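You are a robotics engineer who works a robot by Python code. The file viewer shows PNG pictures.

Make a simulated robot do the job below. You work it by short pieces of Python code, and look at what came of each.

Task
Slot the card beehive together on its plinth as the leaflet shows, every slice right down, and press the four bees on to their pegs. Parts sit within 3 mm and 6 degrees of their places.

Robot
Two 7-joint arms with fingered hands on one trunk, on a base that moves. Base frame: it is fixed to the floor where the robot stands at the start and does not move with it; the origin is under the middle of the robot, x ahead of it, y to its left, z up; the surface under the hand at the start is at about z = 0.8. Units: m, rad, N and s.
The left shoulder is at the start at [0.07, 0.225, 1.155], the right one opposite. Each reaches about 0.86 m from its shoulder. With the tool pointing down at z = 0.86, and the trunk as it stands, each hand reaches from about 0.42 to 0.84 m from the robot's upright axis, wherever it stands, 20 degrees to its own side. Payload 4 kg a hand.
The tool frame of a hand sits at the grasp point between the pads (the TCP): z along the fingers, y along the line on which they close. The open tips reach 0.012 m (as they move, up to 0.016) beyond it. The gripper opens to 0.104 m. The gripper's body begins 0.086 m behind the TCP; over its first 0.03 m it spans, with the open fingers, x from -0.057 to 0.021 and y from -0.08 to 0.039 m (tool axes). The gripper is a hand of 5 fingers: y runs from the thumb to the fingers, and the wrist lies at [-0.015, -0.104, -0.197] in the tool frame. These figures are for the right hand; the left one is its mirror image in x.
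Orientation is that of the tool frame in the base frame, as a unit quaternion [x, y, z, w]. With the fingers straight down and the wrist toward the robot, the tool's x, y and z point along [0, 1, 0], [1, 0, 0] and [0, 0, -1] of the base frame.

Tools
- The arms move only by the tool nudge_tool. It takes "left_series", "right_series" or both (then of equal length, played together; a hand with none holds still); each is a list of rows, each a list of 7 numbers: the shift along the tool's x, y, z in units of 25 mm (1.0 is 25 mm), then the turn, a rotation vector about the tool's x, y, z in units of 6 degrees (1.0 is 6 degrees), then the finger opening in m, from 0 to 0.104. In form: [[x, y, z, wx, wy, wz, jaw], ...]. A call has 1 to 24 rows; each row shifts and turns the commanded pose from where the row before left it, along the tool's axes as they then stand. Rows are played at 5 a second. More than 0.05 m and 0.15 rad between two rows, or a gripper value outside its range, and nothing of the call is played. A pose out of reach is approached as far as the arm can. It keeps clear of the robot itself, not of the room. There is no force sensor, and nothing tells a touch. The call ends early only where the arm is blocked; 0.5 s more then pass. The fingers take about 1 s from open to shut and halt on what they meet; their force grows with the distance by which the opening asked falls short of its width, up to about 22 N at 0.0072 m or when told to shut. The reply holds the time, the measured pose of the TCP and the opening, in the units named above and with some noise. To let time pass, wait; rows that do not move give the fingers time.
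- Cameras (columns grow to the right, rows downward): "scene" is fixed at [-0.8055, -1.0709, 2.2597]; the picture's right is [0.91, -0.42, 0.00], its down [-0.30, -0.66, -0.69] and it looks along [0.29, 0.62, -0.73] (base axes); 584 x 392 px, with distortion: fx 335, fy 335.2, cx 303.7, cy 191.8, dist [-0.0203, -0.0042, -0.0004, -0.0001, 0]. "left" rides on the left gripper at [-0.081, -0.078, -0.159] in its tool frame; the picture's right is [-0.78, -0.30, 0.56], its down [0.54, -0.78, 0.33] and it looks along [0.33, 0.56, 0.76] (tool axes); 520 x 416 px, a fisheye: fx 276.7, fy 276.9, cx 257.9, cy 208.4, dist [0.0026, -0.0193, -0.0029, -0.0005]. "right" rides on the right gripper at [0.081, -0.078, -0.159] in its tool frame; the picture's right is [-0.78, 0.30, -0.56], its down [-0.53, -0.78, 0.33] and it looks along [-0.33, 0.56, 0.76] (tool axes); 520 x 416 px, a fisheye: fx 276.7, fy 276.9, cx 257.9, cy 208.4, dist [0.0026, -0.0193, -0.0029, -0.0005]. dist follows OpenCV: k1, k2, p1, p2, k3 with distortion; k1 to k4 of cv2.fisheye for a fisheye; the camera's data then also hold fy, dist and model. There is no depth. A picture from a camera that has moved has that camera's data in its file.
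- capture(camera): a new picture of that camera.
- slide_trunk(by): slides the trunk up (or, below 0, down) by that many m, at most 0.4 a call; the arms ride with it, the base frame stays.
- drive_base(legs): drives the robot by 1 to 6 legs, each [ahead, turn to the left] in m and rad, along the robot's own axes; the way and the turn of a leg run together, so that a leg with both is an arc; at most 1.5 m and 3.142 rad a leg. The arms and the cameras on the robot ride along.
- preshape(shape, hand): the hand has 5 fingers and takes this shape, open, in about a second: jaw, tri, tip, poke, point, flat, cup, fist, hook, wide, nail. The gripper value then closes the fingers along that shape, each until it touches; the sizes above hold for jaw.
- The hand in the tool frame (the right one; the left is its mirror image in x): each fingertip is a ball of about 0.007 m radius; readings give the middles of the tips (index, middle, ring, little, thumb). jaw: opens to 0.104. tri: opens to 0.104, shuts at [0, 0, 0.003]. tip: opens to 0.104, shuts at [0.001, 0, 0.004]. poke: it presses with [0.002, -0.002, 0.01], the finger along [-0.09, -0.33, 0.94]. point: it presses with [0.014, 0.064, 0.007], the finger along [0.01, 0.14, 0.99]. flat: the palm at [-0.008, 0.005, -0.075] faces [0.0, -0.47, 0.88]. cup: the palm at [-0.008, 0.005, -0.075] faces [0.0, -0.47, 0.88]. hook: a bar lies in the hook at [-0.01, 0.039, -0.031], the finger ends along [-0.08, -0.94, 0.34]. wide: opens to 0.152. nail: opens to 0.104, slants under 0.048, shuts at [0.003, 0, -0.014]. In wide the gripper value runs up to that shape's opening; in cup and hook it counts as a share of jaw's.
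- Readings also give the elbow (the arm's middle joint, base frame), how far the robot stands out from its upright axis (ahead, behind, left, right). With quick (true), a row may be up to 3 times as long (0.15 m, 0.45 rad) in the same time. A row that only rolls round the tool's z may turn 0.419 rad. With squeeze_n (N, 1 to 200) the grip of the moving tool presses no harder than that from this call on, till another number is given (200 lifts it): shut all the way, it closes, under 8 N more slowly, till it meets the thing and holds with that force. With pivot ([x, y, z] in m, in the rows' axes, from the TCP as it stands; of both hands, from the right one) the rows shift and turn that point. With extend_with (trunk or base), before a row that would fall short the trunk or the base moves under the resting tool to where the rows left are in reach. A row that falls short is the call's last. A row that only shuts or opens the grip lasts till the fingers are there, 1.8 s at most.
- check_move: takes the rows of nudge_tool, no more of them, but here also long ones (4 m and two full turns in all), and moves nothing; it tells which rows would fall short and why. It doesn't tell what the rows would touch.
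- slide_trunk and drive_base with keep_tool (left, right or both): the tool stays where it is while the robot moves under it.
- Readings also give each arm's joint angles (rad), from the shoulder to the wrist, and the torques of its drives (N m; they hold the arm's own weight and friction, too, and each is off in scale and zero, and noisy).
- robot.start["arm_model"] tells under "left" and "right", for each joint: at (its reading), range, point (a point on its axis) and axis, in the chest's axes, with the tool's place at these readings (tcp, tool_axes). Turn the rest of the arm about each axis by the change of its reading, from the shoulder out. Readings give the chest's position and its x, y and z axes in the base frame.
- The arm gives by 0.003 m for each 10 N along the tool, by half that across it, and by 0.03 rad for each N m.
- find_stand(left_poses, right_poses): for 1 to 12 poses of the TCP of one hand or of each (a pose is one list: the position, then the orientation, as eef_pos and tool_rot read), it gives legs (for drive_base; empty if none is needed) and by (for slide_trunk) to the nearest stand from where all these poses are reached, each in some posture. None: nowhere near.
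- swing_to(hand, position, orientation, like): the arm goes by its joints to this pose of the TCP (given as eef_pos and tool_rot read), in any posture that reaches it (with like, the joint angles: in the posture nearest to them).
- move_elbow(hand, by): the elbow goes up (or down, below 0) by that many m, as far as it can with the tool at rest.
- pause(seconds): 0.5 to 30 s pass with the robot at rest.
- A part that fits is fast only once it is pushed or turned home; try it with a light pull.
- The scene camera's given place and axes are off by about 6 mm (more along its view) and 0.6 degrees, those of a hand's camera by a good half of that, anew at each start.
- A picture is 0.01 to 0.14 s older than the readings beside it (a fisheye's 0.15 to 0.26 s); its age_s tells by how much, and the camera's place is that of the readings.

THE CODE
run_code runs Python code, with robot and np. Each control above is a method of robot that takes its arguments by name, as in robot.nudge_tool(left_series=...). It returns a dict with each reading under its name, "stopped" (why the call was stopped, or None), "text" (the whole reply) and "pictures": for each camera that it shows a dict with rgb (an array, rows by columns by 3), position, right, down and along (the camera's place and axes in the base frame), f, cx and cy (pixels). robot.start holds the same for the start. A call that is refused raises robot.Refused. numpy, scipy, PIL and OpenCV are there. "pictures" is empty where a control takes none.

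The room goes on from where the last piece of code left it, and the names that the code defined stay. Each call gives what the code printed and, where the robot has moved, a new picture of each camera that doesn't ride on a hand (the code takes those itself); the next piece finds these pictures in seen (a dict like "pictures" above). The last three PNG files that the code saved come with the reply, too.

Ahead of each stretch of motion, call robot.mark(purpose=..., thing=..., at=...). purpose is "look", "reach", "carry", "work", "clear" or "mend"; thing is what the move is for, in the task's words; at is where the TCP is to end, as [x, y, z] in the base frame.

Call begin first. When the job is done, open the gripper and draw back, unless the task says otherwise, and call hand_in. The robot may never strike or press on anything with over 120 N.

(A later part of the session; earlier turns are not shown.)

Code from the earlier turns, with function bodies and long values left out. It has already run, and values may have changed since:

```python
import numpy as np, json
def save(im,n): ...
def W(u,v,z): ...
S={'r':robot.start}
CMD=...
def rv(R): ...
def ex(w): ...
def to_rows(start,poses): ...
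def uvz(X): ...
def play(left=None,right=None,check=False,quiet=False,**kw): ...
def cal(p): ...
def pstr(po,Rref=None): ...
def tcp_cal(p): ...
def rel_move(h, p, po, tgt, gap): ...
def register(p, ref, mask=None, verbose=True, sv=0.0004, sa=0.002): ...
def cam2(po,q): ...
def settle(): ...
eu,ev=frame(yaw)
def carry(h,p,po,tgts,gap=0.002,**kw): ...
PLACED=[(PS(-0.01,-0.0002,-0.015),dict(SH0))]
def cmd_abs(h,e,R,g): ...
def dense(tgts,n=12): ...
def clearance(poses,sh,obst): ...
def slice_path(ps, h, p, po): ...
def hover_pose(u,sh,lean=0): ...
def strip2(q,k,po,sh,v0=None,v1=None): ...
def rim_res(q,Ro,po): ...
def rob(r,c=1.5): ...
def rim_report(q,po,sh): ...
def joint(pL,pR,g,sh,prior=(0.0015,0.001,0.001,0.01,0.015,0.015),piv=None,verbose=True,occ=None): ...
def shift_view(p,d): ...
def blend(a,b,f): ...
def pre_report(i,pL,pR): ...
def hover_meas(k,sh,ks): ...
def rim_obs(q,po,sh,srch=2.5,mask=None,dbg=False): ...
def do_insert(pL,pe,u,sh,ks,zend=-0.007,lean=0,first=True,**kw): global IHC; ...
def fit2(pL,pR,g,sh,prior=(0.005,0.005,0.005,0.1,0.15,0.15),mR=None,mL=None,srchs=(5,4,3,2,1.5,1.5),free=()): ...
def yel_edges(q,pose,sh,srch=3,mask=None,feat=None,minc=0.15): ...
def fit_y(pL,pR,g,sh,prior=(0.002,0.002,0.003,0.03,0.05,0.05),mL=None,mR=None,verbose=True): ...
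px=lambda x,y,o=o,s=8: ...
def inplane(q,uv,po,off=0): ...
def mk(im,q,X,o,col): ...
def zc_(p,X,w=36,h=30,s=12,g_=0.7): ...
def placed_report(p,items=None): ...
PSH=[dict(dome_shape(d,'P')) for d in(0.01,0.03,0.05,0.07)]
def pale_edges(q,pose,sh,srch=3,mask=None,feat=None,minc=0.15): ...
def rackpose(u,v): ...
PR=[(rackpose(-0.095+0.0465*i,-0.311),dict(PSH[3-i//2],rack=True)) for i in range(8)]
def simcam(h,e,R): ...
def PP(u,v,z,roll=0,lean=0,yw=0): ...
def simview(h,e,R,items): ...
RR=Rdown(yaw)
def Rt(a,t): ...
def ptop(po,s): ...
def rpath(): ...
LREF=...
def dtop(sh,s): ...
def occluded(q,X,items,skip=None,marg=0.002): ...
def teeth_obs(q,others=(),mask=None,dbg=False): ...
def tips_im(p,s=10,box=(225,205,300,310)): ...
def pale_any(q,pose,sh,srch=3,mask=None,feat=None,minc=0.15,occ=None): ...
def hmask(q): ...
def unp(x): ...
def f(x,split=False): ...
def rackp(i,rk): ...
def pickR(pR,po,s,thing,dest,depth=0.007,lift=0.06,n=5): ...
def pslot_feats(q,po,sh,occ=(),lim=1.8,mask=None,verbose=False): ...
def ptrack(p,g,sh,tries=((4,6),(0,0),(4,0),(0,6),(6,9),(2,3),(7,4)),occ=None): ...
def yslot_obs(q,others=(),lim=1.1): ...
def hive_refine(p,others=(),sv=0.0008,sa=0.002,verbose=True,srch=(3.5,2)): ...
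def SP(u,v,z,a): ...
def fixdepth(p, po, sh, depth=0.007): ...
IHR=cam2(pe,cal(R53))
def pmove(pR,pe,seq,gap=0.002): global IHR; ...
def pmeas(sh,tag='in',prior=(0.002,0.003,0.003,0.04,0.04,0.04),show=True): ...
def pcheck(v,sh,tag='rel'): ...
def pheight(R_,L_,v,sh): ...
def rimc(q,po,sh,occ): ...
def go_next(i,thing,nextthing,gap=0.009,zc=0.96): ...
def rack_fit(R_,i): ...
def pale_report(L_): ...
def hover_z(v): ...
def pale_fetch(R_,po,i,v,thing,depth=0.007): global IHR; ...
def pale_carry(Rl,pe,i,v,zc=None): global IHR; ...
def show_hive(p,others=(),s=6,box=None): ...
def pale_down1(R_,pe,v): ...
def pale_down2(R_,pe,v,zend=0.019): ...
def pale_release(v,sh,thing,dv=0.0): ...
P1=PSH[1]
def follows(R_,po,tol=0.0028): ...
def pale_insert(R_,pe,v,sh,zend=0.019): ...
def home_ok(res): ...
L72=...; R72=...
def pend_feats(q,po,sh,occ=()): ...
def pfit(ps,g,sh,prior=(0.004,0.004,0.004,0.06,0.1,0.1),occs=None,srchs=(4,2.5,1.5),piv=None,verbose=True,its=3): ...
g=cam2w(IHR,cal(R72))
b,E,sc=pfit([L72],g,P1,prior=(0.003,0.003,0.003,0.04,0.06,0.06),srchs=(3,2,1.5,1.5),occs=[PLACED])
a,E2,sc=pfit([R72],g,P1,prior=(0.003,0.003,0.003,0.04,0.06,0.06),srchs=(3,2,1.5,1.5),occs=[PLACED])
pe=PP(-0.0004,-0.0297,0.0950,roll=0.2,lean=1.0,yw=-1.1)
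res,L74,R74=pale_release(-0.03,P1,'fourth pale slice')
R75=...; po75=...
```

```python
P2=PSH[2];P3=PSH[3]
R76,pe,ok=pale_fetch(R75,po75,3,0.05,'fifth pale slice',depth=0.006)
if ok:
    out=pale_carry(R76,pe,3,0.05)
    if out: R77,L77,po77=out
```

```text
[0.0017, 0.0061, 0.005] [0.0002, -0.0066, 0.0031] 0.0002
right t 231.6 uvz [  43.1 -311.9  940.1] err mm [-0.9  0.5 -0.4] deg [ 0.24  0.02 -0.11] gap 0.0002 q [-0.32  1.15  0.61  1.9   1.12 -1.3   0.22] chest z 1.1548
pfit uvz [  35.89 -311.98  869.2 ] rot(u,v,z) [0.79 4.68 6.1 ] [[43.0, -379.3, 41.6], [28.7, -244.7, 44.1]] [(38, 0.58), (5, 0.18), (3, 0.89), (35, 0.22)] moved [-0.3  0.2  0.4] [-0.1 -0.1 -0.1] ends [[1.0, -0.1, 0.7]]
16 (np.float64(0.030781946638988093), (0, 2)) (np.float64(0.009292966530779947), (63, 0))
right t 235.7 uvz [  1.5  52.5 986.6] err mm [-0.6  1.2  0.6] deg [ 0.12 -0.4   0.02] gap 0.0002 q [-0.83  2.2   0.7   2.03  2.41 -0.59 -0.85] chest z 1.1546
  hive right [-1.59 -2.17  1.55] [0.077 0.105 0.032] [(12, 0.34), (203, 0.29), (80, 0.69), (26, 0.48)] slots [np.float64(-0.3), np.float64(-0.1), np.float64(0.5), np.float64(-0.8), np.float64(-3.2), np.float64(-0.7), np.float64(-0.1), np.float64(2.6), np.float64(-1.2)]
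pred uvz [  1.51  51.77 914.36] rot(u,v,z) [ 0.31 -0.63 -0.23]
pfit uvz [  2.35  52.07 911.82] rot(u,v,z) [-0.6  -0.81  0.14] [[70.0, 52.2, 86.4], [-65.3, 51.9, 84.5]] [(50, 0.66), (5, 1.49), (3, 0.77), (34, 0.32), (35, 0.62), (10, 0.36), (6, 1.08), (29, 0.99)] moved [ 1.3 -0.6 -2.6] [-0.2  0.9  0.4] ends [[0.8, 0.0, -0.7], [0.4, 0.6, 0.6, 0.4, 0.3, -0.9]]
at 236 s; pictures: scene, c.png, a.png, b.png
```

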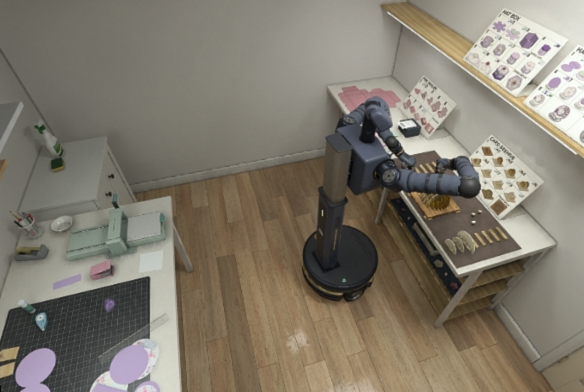

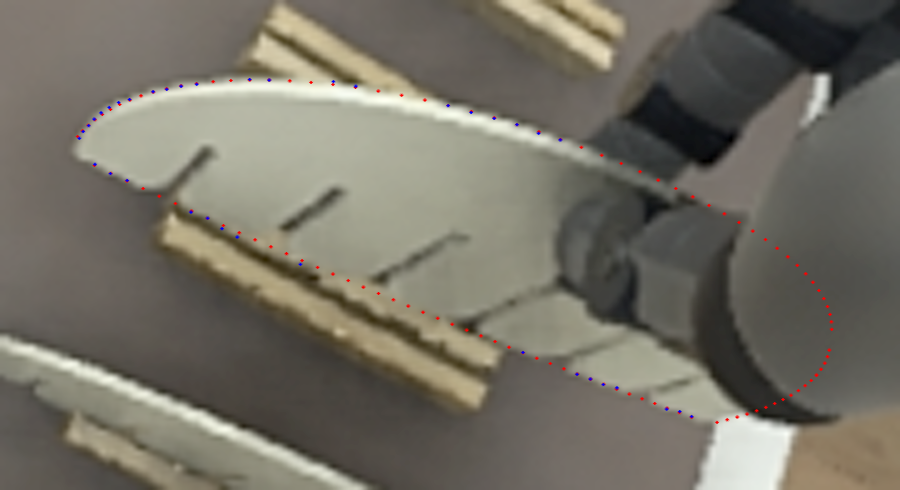

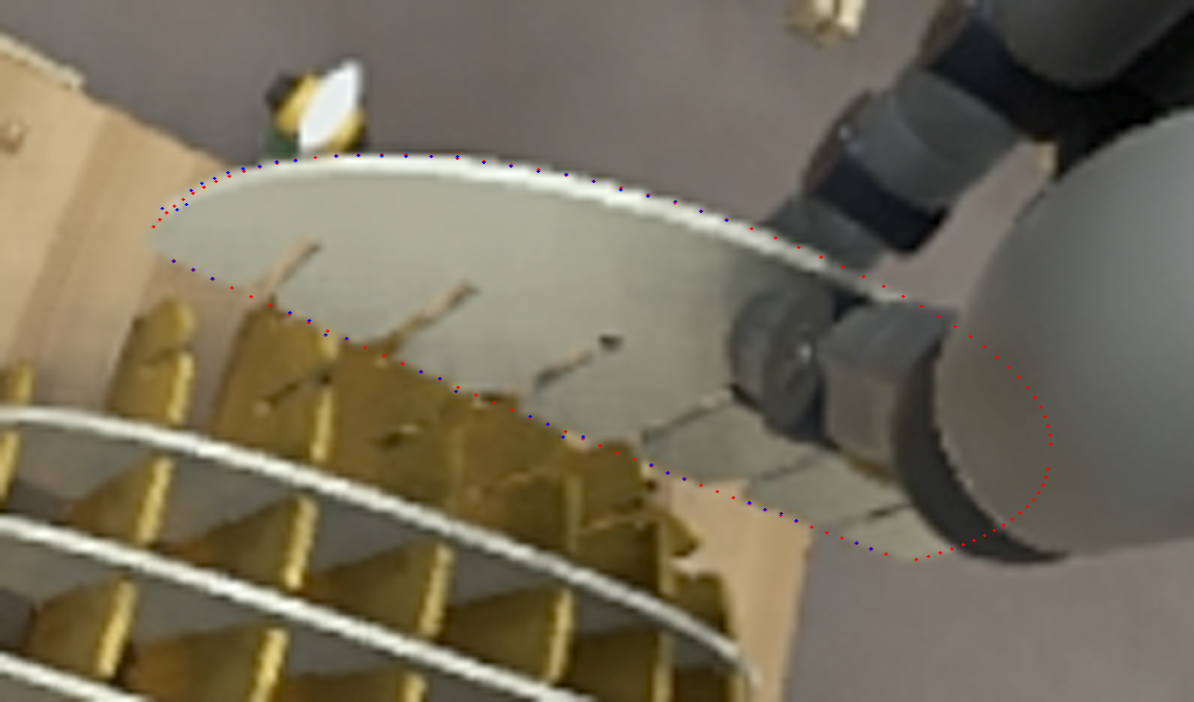

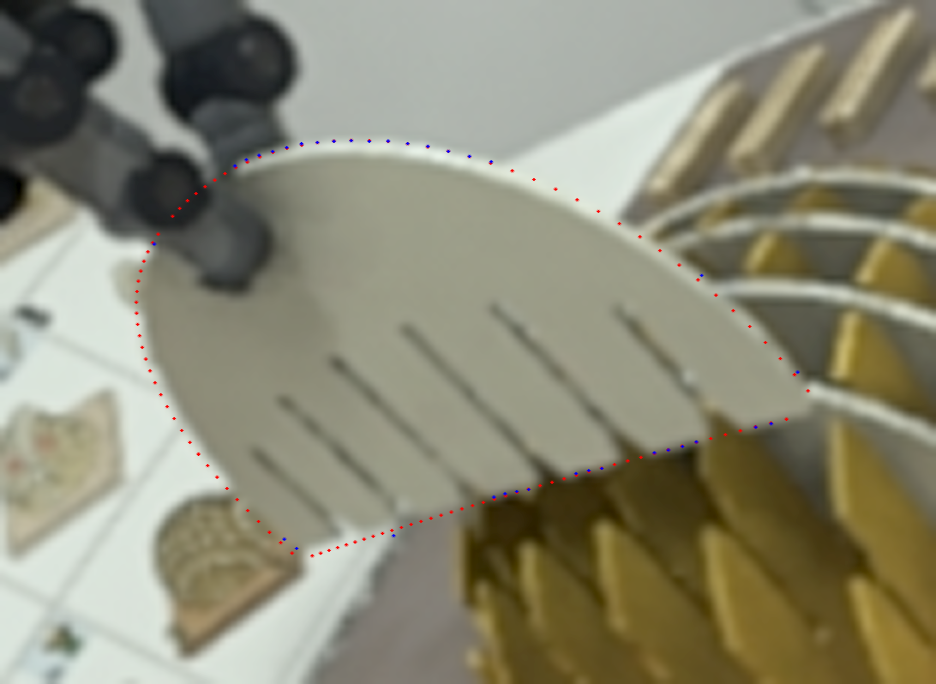

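```python
print(S['r']['right_elbow'])
pe=(po77[0]-0.0005*eu-0.0002*ev,po77[1])
r=robot.check_move(right_series=to_rows(CMD['right'],[rel_move('right',R77,pe,PP(0,0.05,z),0.002) for z in(0.08,0.06,0.04,0.02)]));print(r['text'][:200])
if 'every row' in r['text']: R78,L78,po78,ok=pale_insert(R77,pe,0.05,P2,zend=0.0235)
```

```text
[0.2314, -0.4858, 1.2808]
every row is in reach
right fingertips at the last pose, as now bent (base frame): [[0.454, -0.155, 0.916], [0.46, -0.173, 0.973], [0.476, -0.179, 0.981], [0.486, -0.183, 0.987], [0.452, -0.169, 0.916
right t 238.2 uvz [  2.7  49.4 943. ] err mm [1.3 0.5 0.1] deg [-0.12 -0.13 -0.02] gap 0.0002 q [-0.94  2.19  0.69  2.02  2.38 -0.52 -0.9 ] chest z 1.1546
  hive right [-3.   -1.91  1.23] [0.013 0.163 0.068] [(11, 0.39), (178, 0.33), (35, 0.98), (26, 0.54)] slots [np.float64(-0.2), np.float64(-0.4), np.float64(-0.1), np.float64(-0.2)]
pred uvz [4.0000e-02 4.9920e+01 8.6847e+02] rot(u,v,z) [-0.28  0.15  0.15]
pfit uvz [-4.6000e-01  4.8890e+01  8.6866e+02] rot(u,v,z) [-0.93  0.53 -1.07] [[67.2, 47.6, 41.7], [-68.1, 50.2, 42.9]] [(36, 0.72), 0, (1, 2.87), (35, 0.33), (20, 0.96), 0, (4, 1.06), (38, 0.56)] moved [-0.3  0.1  0.2] [ 0.4  0.6 -1.2] ends [[5.5], [1.2, 1.0, -0.1, -0.2]]
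  follows dz 0.2 da 1.4
right t 240.2 uvz [  2.4  50.1 922. ] err mm [ 1.4  1.3 -2.2] deg [-0.1   0.14 -0.23] gap 0.0002 q [-1.    2.19  0.7   2.02  2.37 -0.48 -0.93] chest z 1.1546
  hive right [-2.35 -0.76  1.17] [0.056 0.071 0.037] [(10, 0.38), (174, 0.36), (22, 0.48), (28, 0.7)] slots [np.float64(0.1), np.float64(-0.5), np.float64(-0.1), np.float64(-0.2)]
pred uvz [-8.1000e-01  5.0220e+01  8.4894e+02] rot(u,v,z) [ 0.02  0.18 -0.15]
pfit uvz [-1.9000e-01  4.9250e+01  8.4873e+02] rot(u,v,z) [-0.47 -0.35 -0.22] [[67.5, 49.0, 22.8], [-67.9, 49.5, 22.0]] [(29, 0.72), 0, 0, (35, 0.4), (18, 0.98), 0, 0, (44, 0.34)] moved [-0.4 -0.  -0.2] [-0.5  0.5 -0.1] ends [[], []]
  follows dz -0.2 da 0.7
at 241 s; pictures: scene, c.png, a.png, b.png
```

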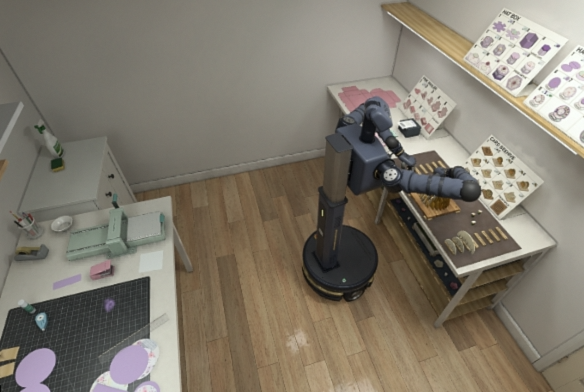

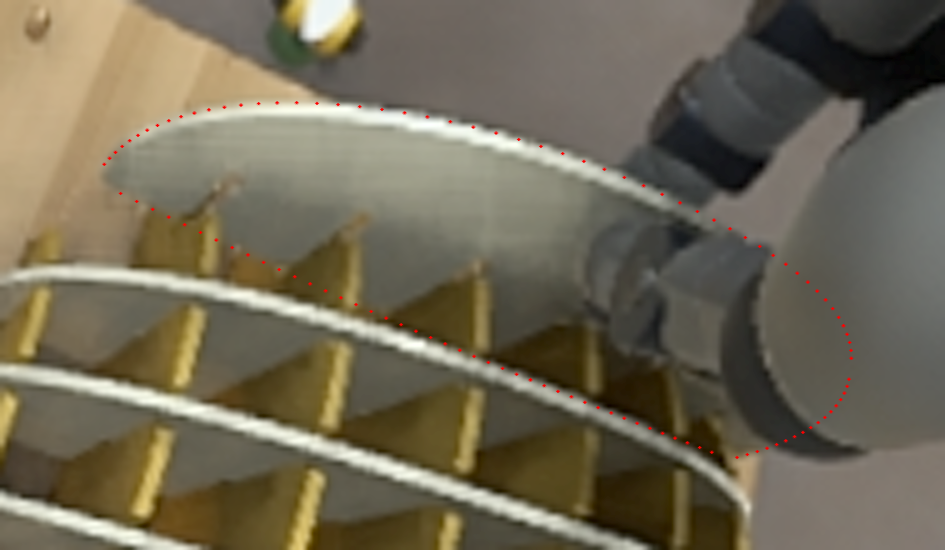

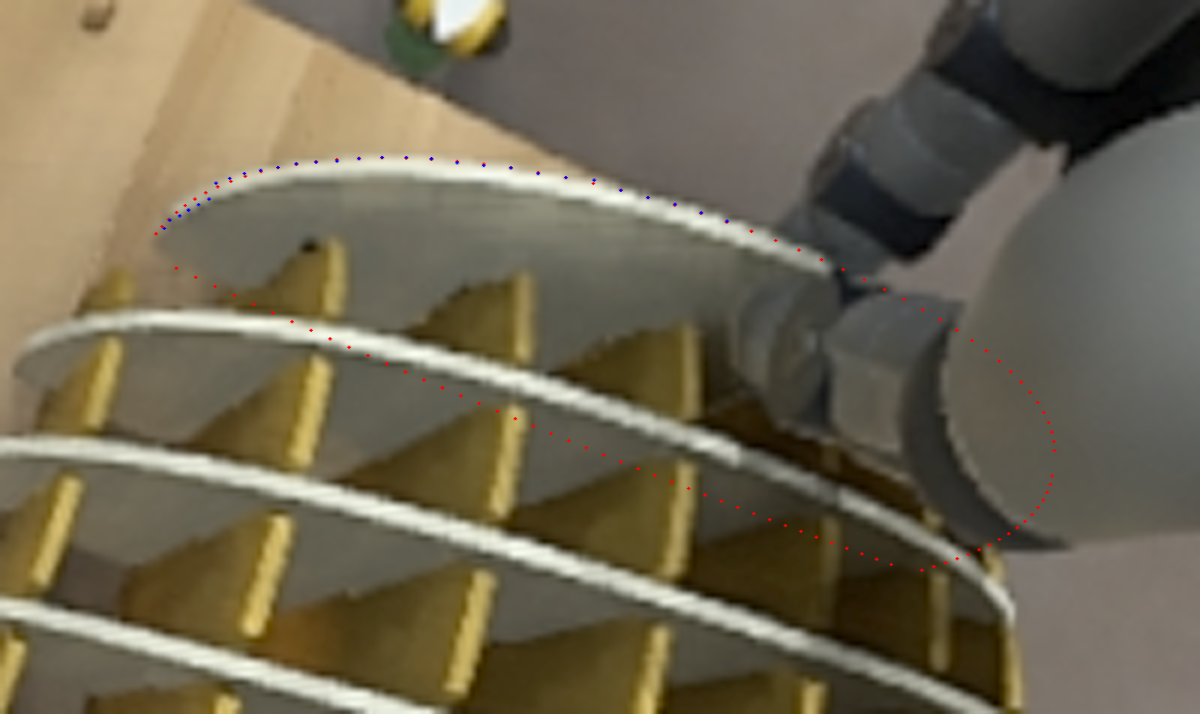

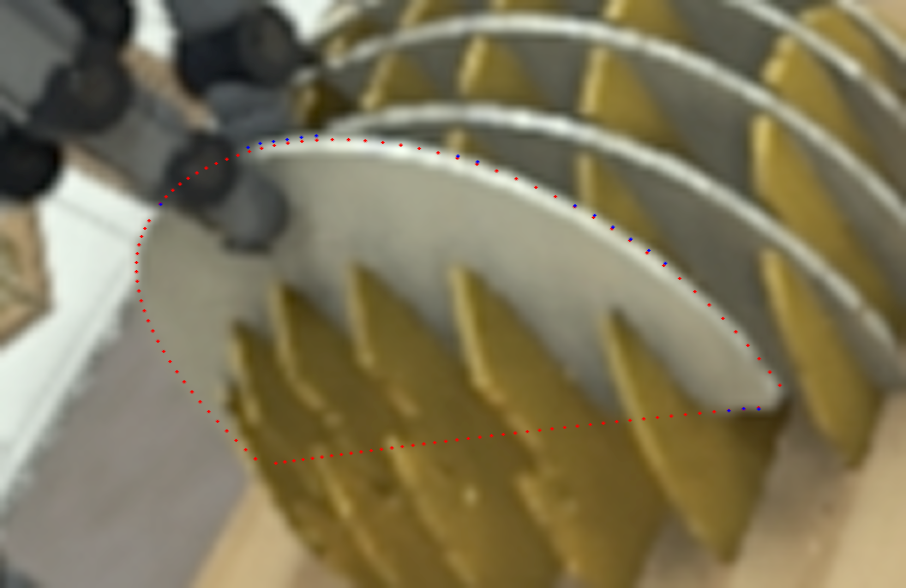

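```python
res,L79,R79=pale_release(0.05,P2,'fifth pale slice',dv=0.001)
if home_ok(res):
    PLACED.append((PP(0,0.05,0),P2))
    R80,L80=go_next(2,'fifth pale slice','sixth pale slice')
    if R80: pale_report(L80);po80=rack_fit(R80,2);print(S['r']['right_elbow'])
```

```text
rim height [(29, 0.87), (30, 0.91)]
right t 245.1 uvz [  -1.7 -312.   902.4] err mm [-0.5  0.4 -1.3] deg [ 0.14  0.31 -0.23] gap 0.019 q [-0.22  2.32 -0.72  2.02  2.11  0.12  0.12] chest z 1.1552
  pale 10 36 1.01
  pale -10 36 1.41
  pale 30 35 1.19
  pale -30 35 1.6
  pale 50 30 0.69
pfit uvz [  -2.02 -309.92  807.14] rot(u,v,z) [ 0.12 -0.64  0.82] [[-1.1, -377.6, -19.3], [-3.0, -242.2, -19.1]] [(36, 0.44), (6, 0.42), (3, 0.6), (36, 0.25)] moved [-0.5  1.2  0.2] [ 0.1 -1.1  0.7] ends [[0.2, 1.5, 0.2]]
[-0.00286526 -0.31008684  0.8834374 ] [-0.00213787 -0.31127231  0.88320557] [-0.00125822 -0.31056602  0.90134668]
[0.1321, -0.4772, 1.3607]
at 246 s; pictures: scene, c.png, a.png, b.png
```

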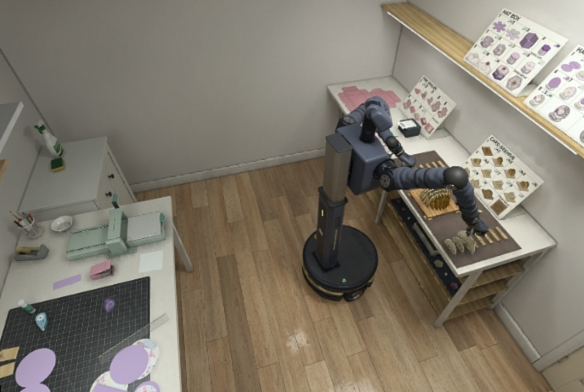

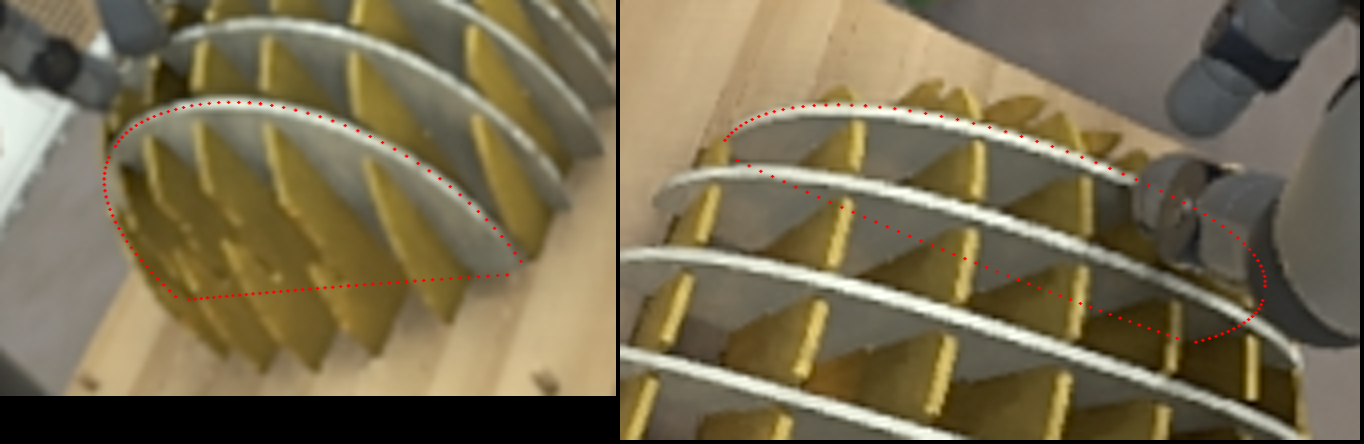

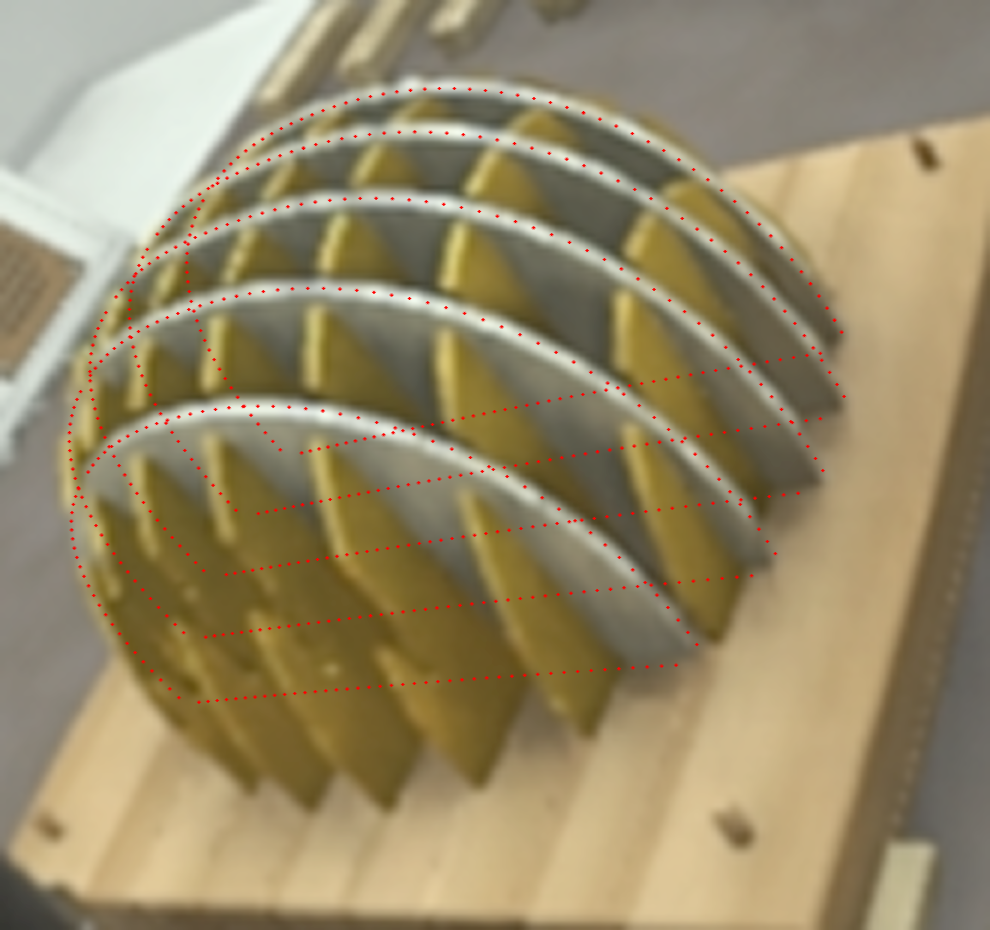

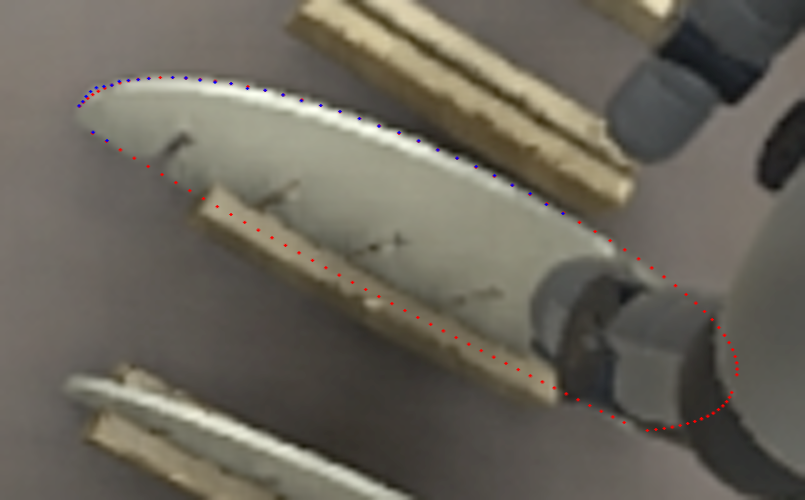

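```python
RIh=ex(eu*np.radians(4.5))@Rt(84.5,0)
chain=[(W(-0.001,-0.311,0.877),RR),(W(-0.001,-0.311,0.94),RR),(W(0,-0.19,1.0),Rt(45,0)),(W(0,-0.052,0.99),RIh),(W(0,-0.052,0.918),RIh),(W(0,-0.052,0.95),RIh),(W(-0.02,-0.15,0.96),Rt(45,0)),(W(-0.047,-0.311,0.9),RR),(W(-0.047,-0.311,0.857),RR),(W(-0.047,-0.311,0.93),RR),(W(-0.02,-0.17,0.99),Rt(45,0)),(W(0,0.05,0.99),RIh),(W(0,0.07,0.95),RIh),(W(0,0.07,0.9),RIh),(W(0,0.07,0.95),RIh),(W(-0.04,-0.15,0.96),Rt(45,0)),(W(-0.093,-0.311,0.9),RR),(W(-0.093,-0.311,0.857),RR),(W(-0.093,-0.311,0.93),RR),(W(-0.05,-0.19,0.97),Rt(45,0)),(W(0,-0.072,0.95),RIh),(W(0,-0.072,0.895),RIh)]
r=robot.check_move(right_series=to_rows(CMD['right'],[cmd_abs('right',e_,R_,0.002) for e_,R_ in chain]));print(r['text'][:400])
print(np.degrees(rv(tcp_cal(R78)[1]@RIh.T)))
```

```text
every row is in reach
right fingertips at the last pose, as now bent (base frame): [[0.439, -0.267, 0.892], [0.443, -0.292, 0.941], [0.457, -0.299, 0.949], [0.468, -0.303, 0.956], [0.432, -0.299, 0.891]]
[ 1.22760818 -0.747113   -0.94819169]
at 246 s; pictures: scene
```

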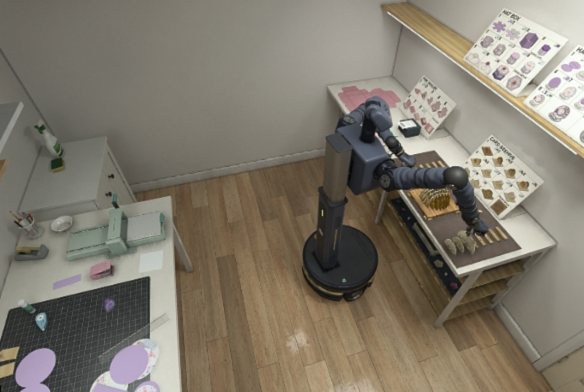

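```python
R81,pe,ok=pale_fetch(R80,po80,2,-0.05,'sixth pale slice',depth=0.006)
if ok:
    out=pale_carry(R81,pe,2,-0.05)
    if out: R82,L82,po82=out
```

```text
[0.0018, 0.0057, 0.0032] [-0.0006, -0.0069, 0.0029] 0.0
right t 249.3 uvz [  -3.3 -310.7  938.4] err mm [-1.5  1.9 -1.4] deg [0.01 0.41 0.01] gap 0.0 q [-0.04  2.32 -0.74  2.04  2.13 -0.04  0.07] chest z 1.1546
pfit uvz [  -7.21 -311.4   867.35] rot(u,v,z) [0.2  3.08 4.56] [[-1.8, -378.9, 40.6], [-12.6, -243.9, 41.4]] [(47, 0.49), (6, 0.53), (3, 0.61), (32, 0.21)] moved [-0.1 -0.3  0.3] [0.4 0.  0.1] ends [[0.9, 0.3, 0.0]]
15 (np.float64(0.03741708371171517), (0, 1)) (np.float64(0.01035724658230136), (59, 0))
right t 253.1 uvz [  2.2 -48.3 985.8] err mm [ 0.6  2.  -0.7] deg [ 0.12 -0.06 -0.23] gap 0.0 q [ 0.71  1.12 -0.42  1.96  1.83 -1.46 -0.68] chest z 1.1557
  hive right [-0.76 -1.65  1.08] [0.032 0.022 0.046] [(13, 0.31), (105, 0.3), (57, 0.79), (10, 0.6)] slots [np.float64(-0.8), np.float64(-0.7), np.float64(-2.4)]
pred uvz [ 5.8000e-01 -4.9570e+01  9.1529e+02] rot(u,v,z) [ 0.66 -0.   -0.54]
pfit uvz [ 8.1000e-01 -4.9190e+01  9.1104e+02] rot(u,v,z) [-0.73  0.68  0.75] [[68.5, -48.3, 83.9], [-66.9, -50.1, 85.5]] [(30, 0.4), (5, 1.35), (3, 0.91), (36, 0.36), (17, 1.07), (5, 1.13), (6, 1.03), (17, 0.34)] moved [ 2.  -1.  -4.3] [0.7 1.4 1.3] ends [[0.5, -1.2, -0.1], [-0.3, 0.8, 1.2, 0.4, -0.2, -0.7]]
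at 254 s; pictures: scene, c.png, a.png, b.png
```

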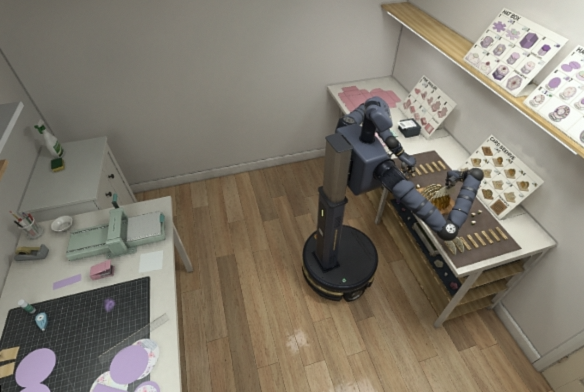

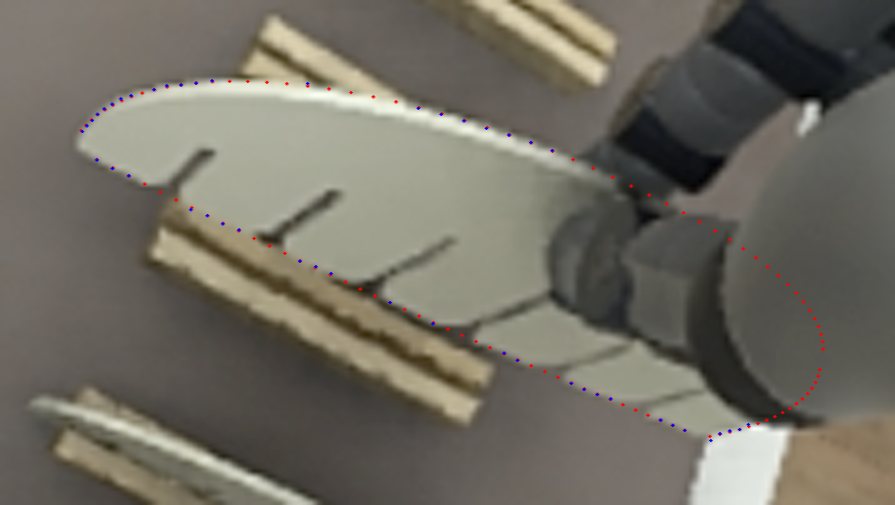

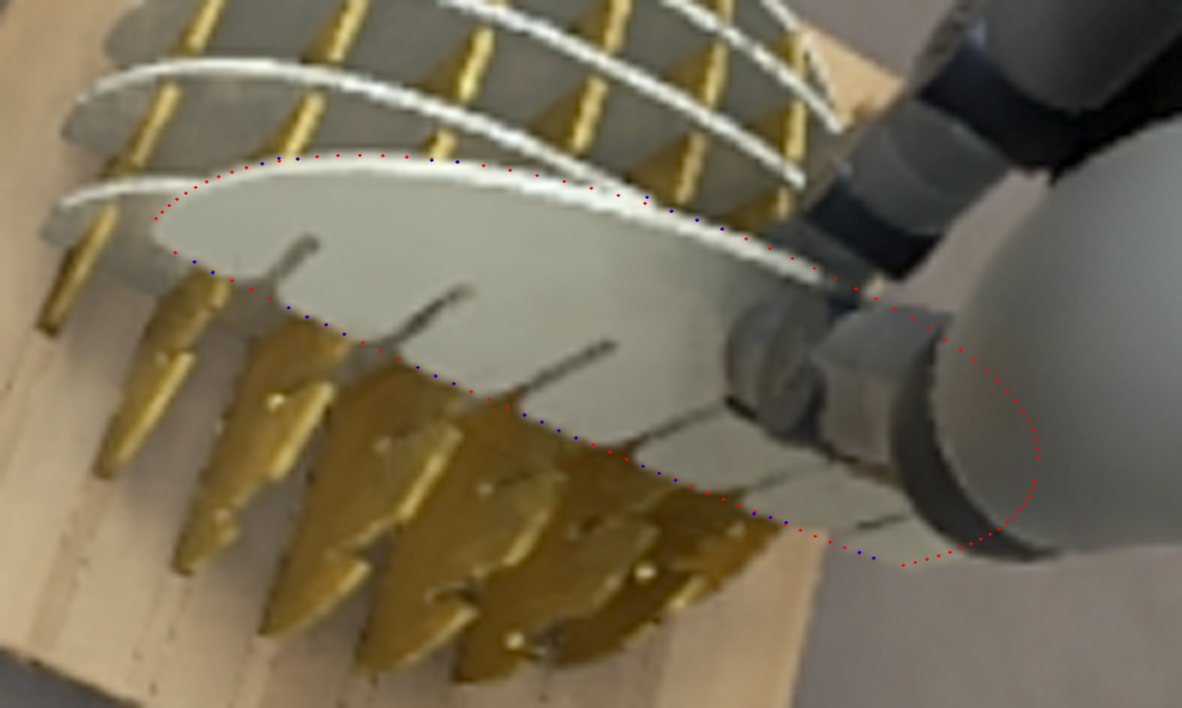

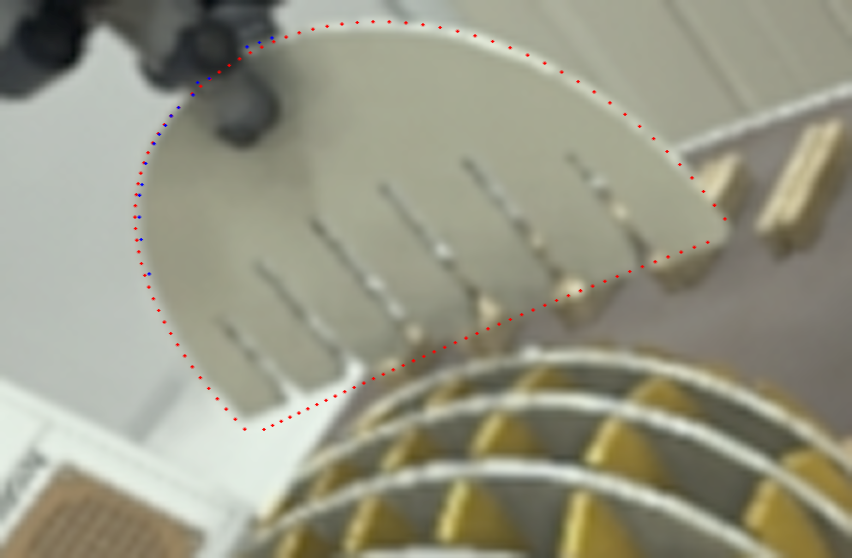

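```python
pe=PP(0.0006,-0.0494,0.0858,roll=0.0,lean=0.4,yw=0.3);print(pstr(pe))
R83,L83,po83,ok=pale_insert(R82,pe,-0.05,P2,zend=0.022)
```

```text
uvz [ 6.0000e-01 -4.9400e+01  9.1213e+02] rot(u,v,z) [-0.4 -0.   0.3]
right t 255.6 uvz [  1.2 -50.8 941.1] err mm [-0.1  0.7 -2. ] deg [-0.17 -0.13 -0.05] gap 0.0 q [ 0.58  1.13 -0.43  1.96  1.78 -1.37 -0.76] chest z 1.1557
  hive right [-1.87 -1.63  0.2 ] [0.011 0.095 0.003] [(12, 0.28), (114, 0.32), (38, 0.73), (11, 0.85)] slots [np.float64(-0.2), np.float64(-0.4), np.float64(-0.8)]
pred uvz [-4.3000e-01 -5.0720e+01  8.6767e+02] rot(u,v,z) [-0.32  0.04  0.29]
pfit uvz [-2.9000e-01 -5.1100e+01  8.6704e+02] rot(u,v,z) [-0.78  0.94  0.39] [[67.4, -50.6, 39.6], [-68.0, -51.6, 41.8]] [(18, 0.73), (1, 0.5), (2, 0.26), (36, 0.27), (27, 1.11), 0, 0, (45, 0.4)] moved [ 0.1 -1.2 -0.6] [0.9 0.5 0.1] ends [[-0.1, -0.2], []]
  follows dz -0.6 da 1.0
right t 257.6 uvz [ 2.000e-01 -5.120e+01  9.229e+02] err mm [-1.1  0.3 -1. ] deg [-0.26  0.11 -0.19] gap 0.0 q [ 0.53  1.13 -0.43  1.96  1.77 -1.32 -0.79] chest z 1.1557
  hive right [-2.67 -1.87  1.18] [-0.007  0.039  0.01 ] [(11, 0.3), (110, 0.34), (39, 0.78), (12, 0.74)] slots [np.float64(-0.4), np.float64(-0.5), np.float64(-1.6), np.float64(-1.0)]
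pred uvz [-1.2000e-01 -5.0350e+01  8.4833e+02] rot(u,v,z) [-0.16  0.19 -0.22]
pfit uvz [-2.0000e-01 -5.0780e+01  8.4765e+02] rot(u,v,z) [-0.65  1.02 -0.3 ] [[67.5, -51.1, 20.1], [-67.9, -50.4, 22.5]] [(24, 0.56), 0, 0, (36, 0.32), (12, 1.58), 0, 0, (45, 0.28)] moved [ 0.1 -0.9 -0.7] [ 0.8  0.5 -0.1] ends [[], []]
  follows dz -0.7 da 1.0
at 258 s; pictures: scene, c.png, a.png, b.png
```

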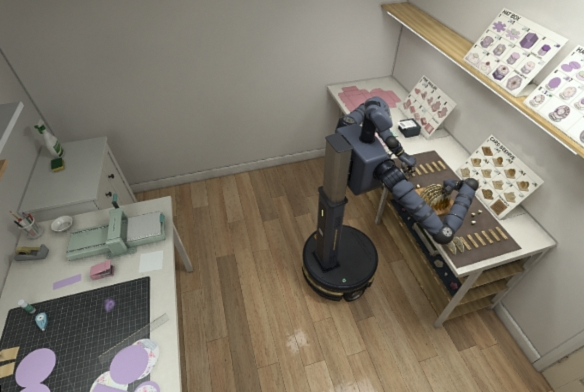

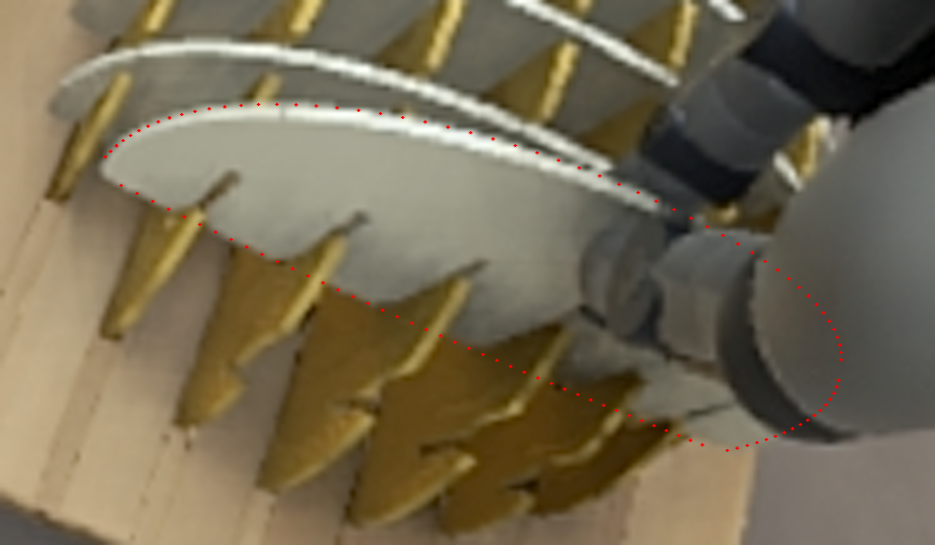

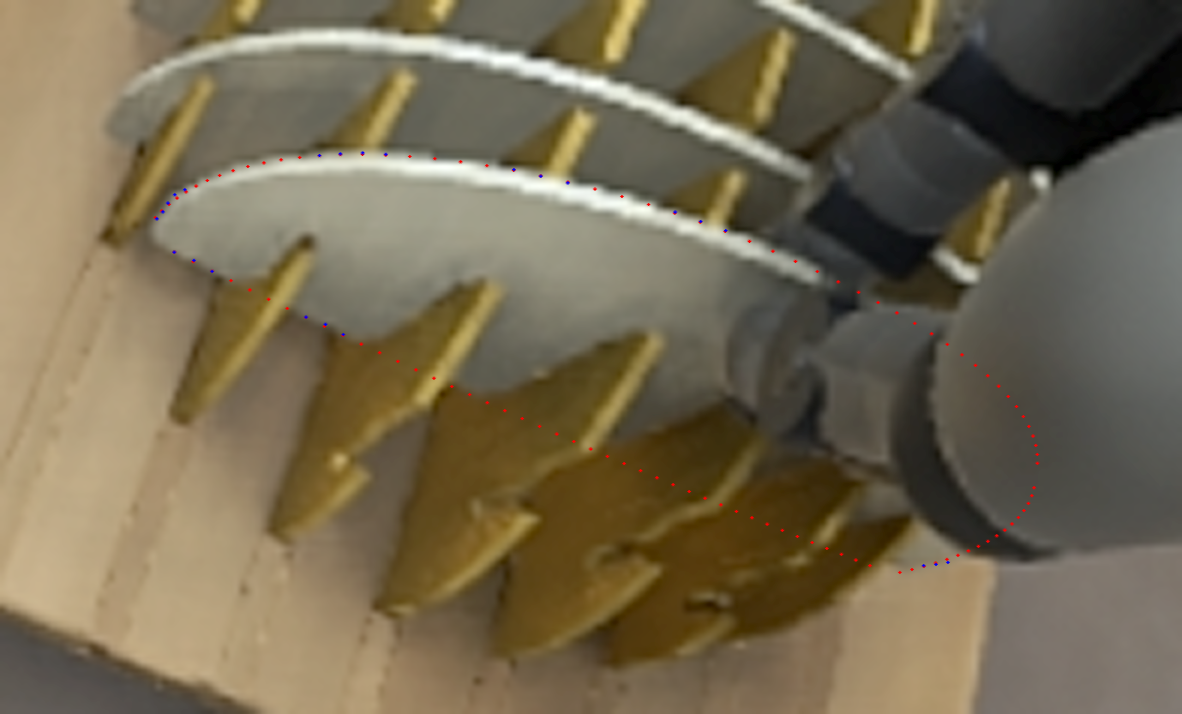

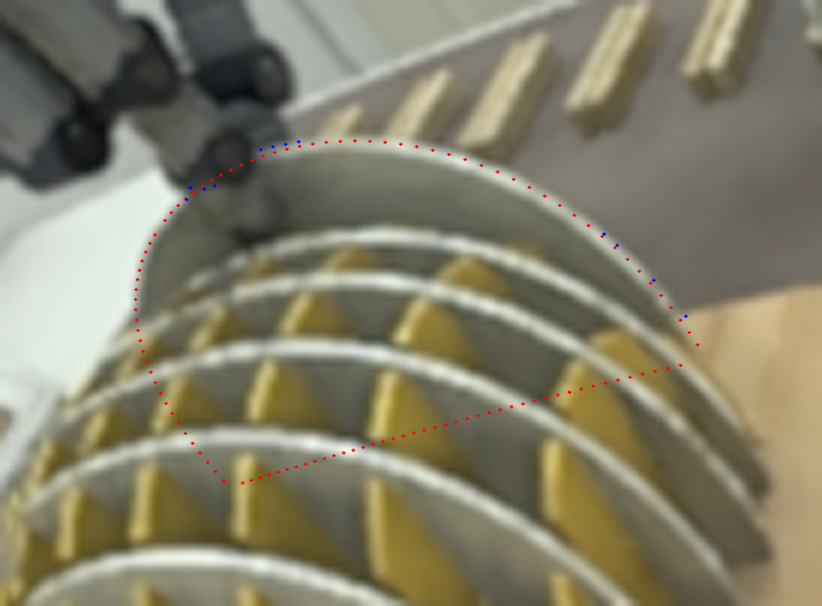

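```python
res,L84,R84=pale_release(-0.05,P2,'sixth pale slice',dv=-0.001)
if res[1][0]>15 and abs(res[1][1]-1.3)<1.4:
    PLACED.append((PP(0,-0.05,0),P2))
    R85,L85=go_next(1,'sixth pale slice','seventh pale slice',zc=0.94)
    if R85: pale_report(L85);po85=rack_fit(R85,1);print(S['r']['right_elbow'])
```

```text
rim height [(13, -3.23), (29, 0.25)]
right t 266.7 uvz [ -47.7 -311.9  880.7] err mm [-0.5  0.3 -2.7] deg [ 0.04  0.07 -0.32] gap 0.0155 q [-0.21  2.32 -0.86  2.12  2.13  0.26  0.04] chest z 1.1558
  pale 10 36 1.16
  pale -10 36 1.37
  pale 30 35 1.19
  pale -30 32 1.42
  pale 50 30 0.69
  pale -50 15 -1.22
pfit uvz [ -50.18 -310.43  806.97] rot(u,v,z) [0.02 0.03 0.93] [[-49.4, -357.2, -19.4], [-50.9, -263.6, -19.4]] [(21, 0.43), 0, (2, 1.21), (27, 0.14)] moved [-1.9  0.7  0.1] [ 0.  -0.4  0.8] ends [[1.8, -0.6]]
[-0.05014916 -0.31044088  0.86297097] [-0.04815004 -0.31112345  0.86290658] [-0.04765556 -0.31340341  0.88006919]
[0.1278, -0.4772, 1.3632]
at 267 s; pictures: scene, c.png, a.png, b.png
```

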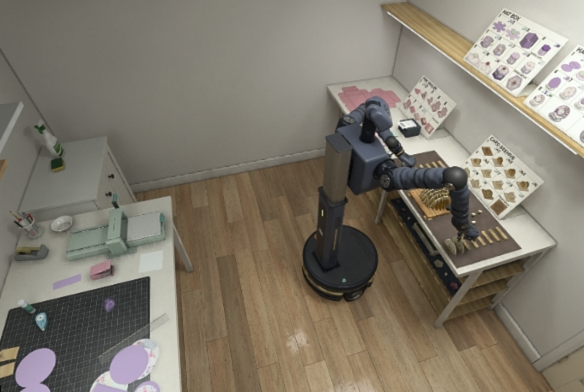

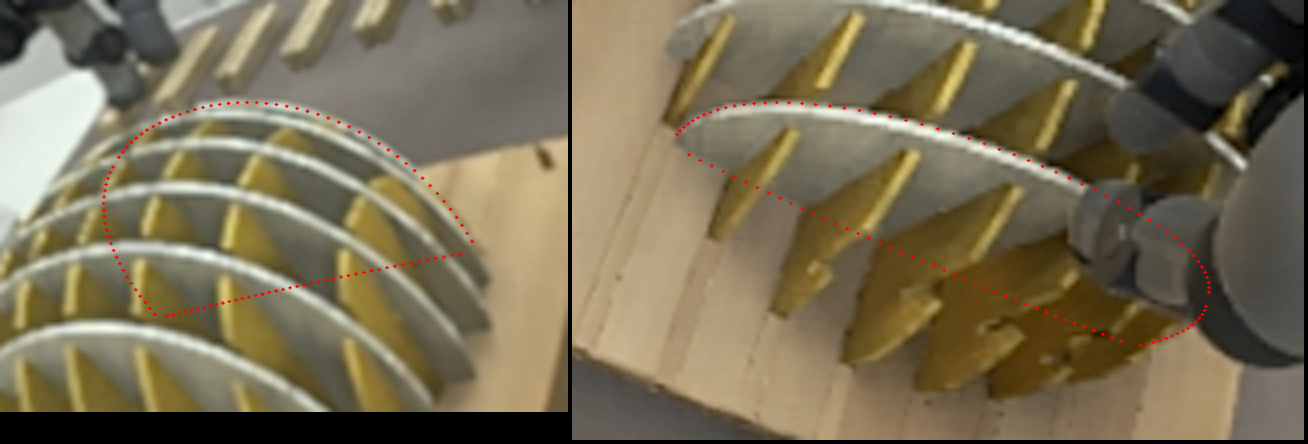

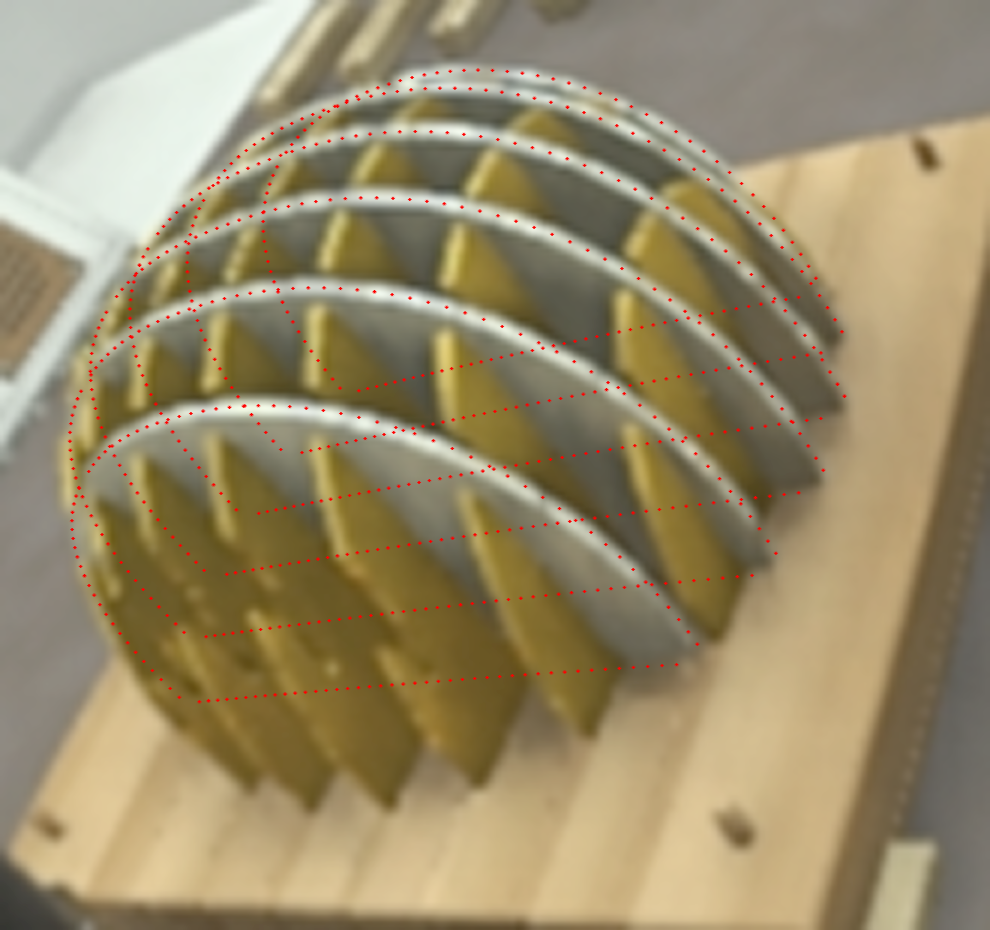

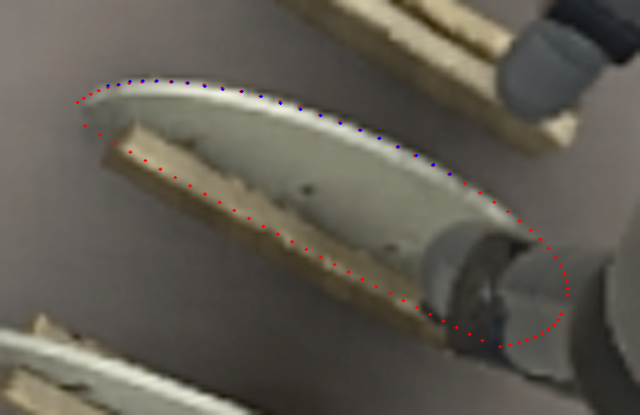

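```python
po85=(po85[0]-0.0013*ev+0.0004*eu,po85[1])
R86,pe,ok=pale_fetch(R85,po85,1,0.07,'seventh pale slice',depth=0.005)
print(pstr(pe),hover_z(0.07))
```

```text
[0.0013, 0.0047, 0.0043] [0.0001, -0.0072, 0.0042] 0.0001
right t 270.6 uvz [ -48.9 -310.6  919.3] err mm [-0.8  0.5 -2. ] deg [-0.08  0.13 -0.13] gap 0.0001 q [-0.03  2.36 -0.9   2.15  2.04  0.12  0.11] chest z 1.1558
pfit uvz [ -50.98 -309.05  870.01] rot(u,v,z) [2.39 1.48 5.93] [[-46.2, -355.6, 41.7], [-55.8, -262.5, 45.7]] [(23, 0.47), (2, 0.82), (1, 0.6), (23, 0.26)] moved [-0.1 -0.1  0.5] [0.5 0.  0.1] ends [[0.4]]
uvz [ -50.51 -309.51  868.91] rot(u,v,z) [2.39 1.48 5.93] 0.06919959552517889
at 271 s; pictures: scene, c.png
```

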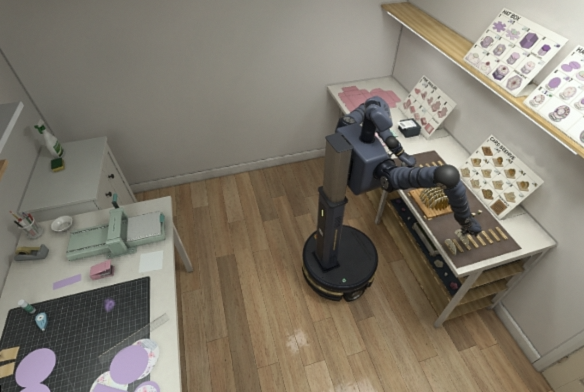

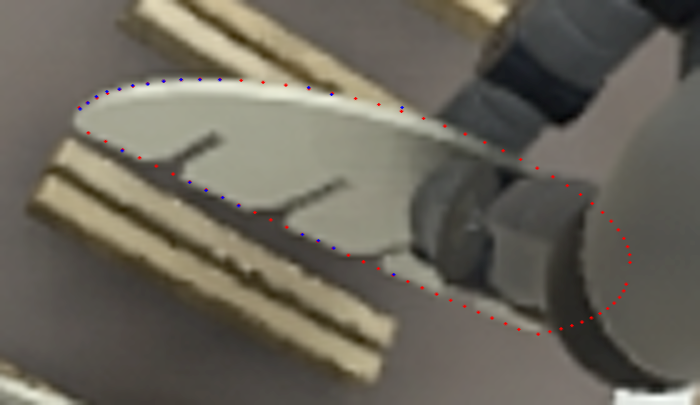

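```python
def pale_carry2(Rl,pe,i,v,tg):
    global IHR
    sh=PSH[3-i//2];IHR=cam2(pe,cal(Rl))
    ps=carry('right',Rl,pe,tg,rnd=0.024,step=0.036,astep=0.115);sp=slice_path(ps,'right',Rl,pe)
    c1,c2=clearance(sp,sh,PR[:i]) if i else (1,),clearance(sp,sh,PLACED);print(len(ps),c1,c2)
    r=robot.check_move(right_series=to_rows(CMD['right'],ps))
    if 'every row' not in r['text'] or c1[0]<0.012 or c2[0]<0.006: print(r['text']);return None
    play(right=ps);settle()
    return pmeas(sh,'hover',prior=(0.002,0.003,0.003,0.04,0.06,0.06))
out=pale_carry2(R86,pe,1,0.07,[SP(-0.05,-0.29,0.895,8),SP(-0.03,-0.14,0.938,52),SP(-0.003,0.045,0.942,88),SP(0.0005,0.07,0.927,90),PP(0.001,0.0695,0.0705)])
if out: R87,L87,po87=out
```

```text
17 (np.float64(0.03967533914246038), (0, 0)) (np.float64(0.008616459220999115), (67, 0))
right t 274.8 uvz [  2.7  71.5 948.5] err mm [ 2.   0.6 -0.8] deg [ 0.08  0.15 -0.42] gap 0.0001 q [-0.91  2.3   0.69  2.04  2.28 -0.48 -0.73] chest z 1.1556
  hive right [-2.09 -2.32  1.23] [ 0.033  0.128 -0.003] [(12, 0.44), (187, 0.3), (63, 0.54), (29, 0.72)] slots [np.float64(1.2)]
pred uvz [4.2000e-01 7.2640e+01 8.9796e+02] rot(u,v,z) [ 0.47  0.12 -0.63]
pfit uvz [  0.91  73.45 894.96] rot(u,v,z) [-0.09  1.37 -1.41] [[47.7, 72.3, 67.5], [-45.9, 74.6, 69.7]] [(29, 0.7), (1, 1.63), (1, 0.78), (24, 0.38), (25, 0.93), (3, 1.63), (3, 2.03), (29, 0.64)] moved [ 1.2 -1.5 -3. ] [ 1.2  0.6 -0.8] ends [[0.4], [3.0, 1.1, -0.7]]
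at 275 s; pictures: scene, a.png, b.png
```

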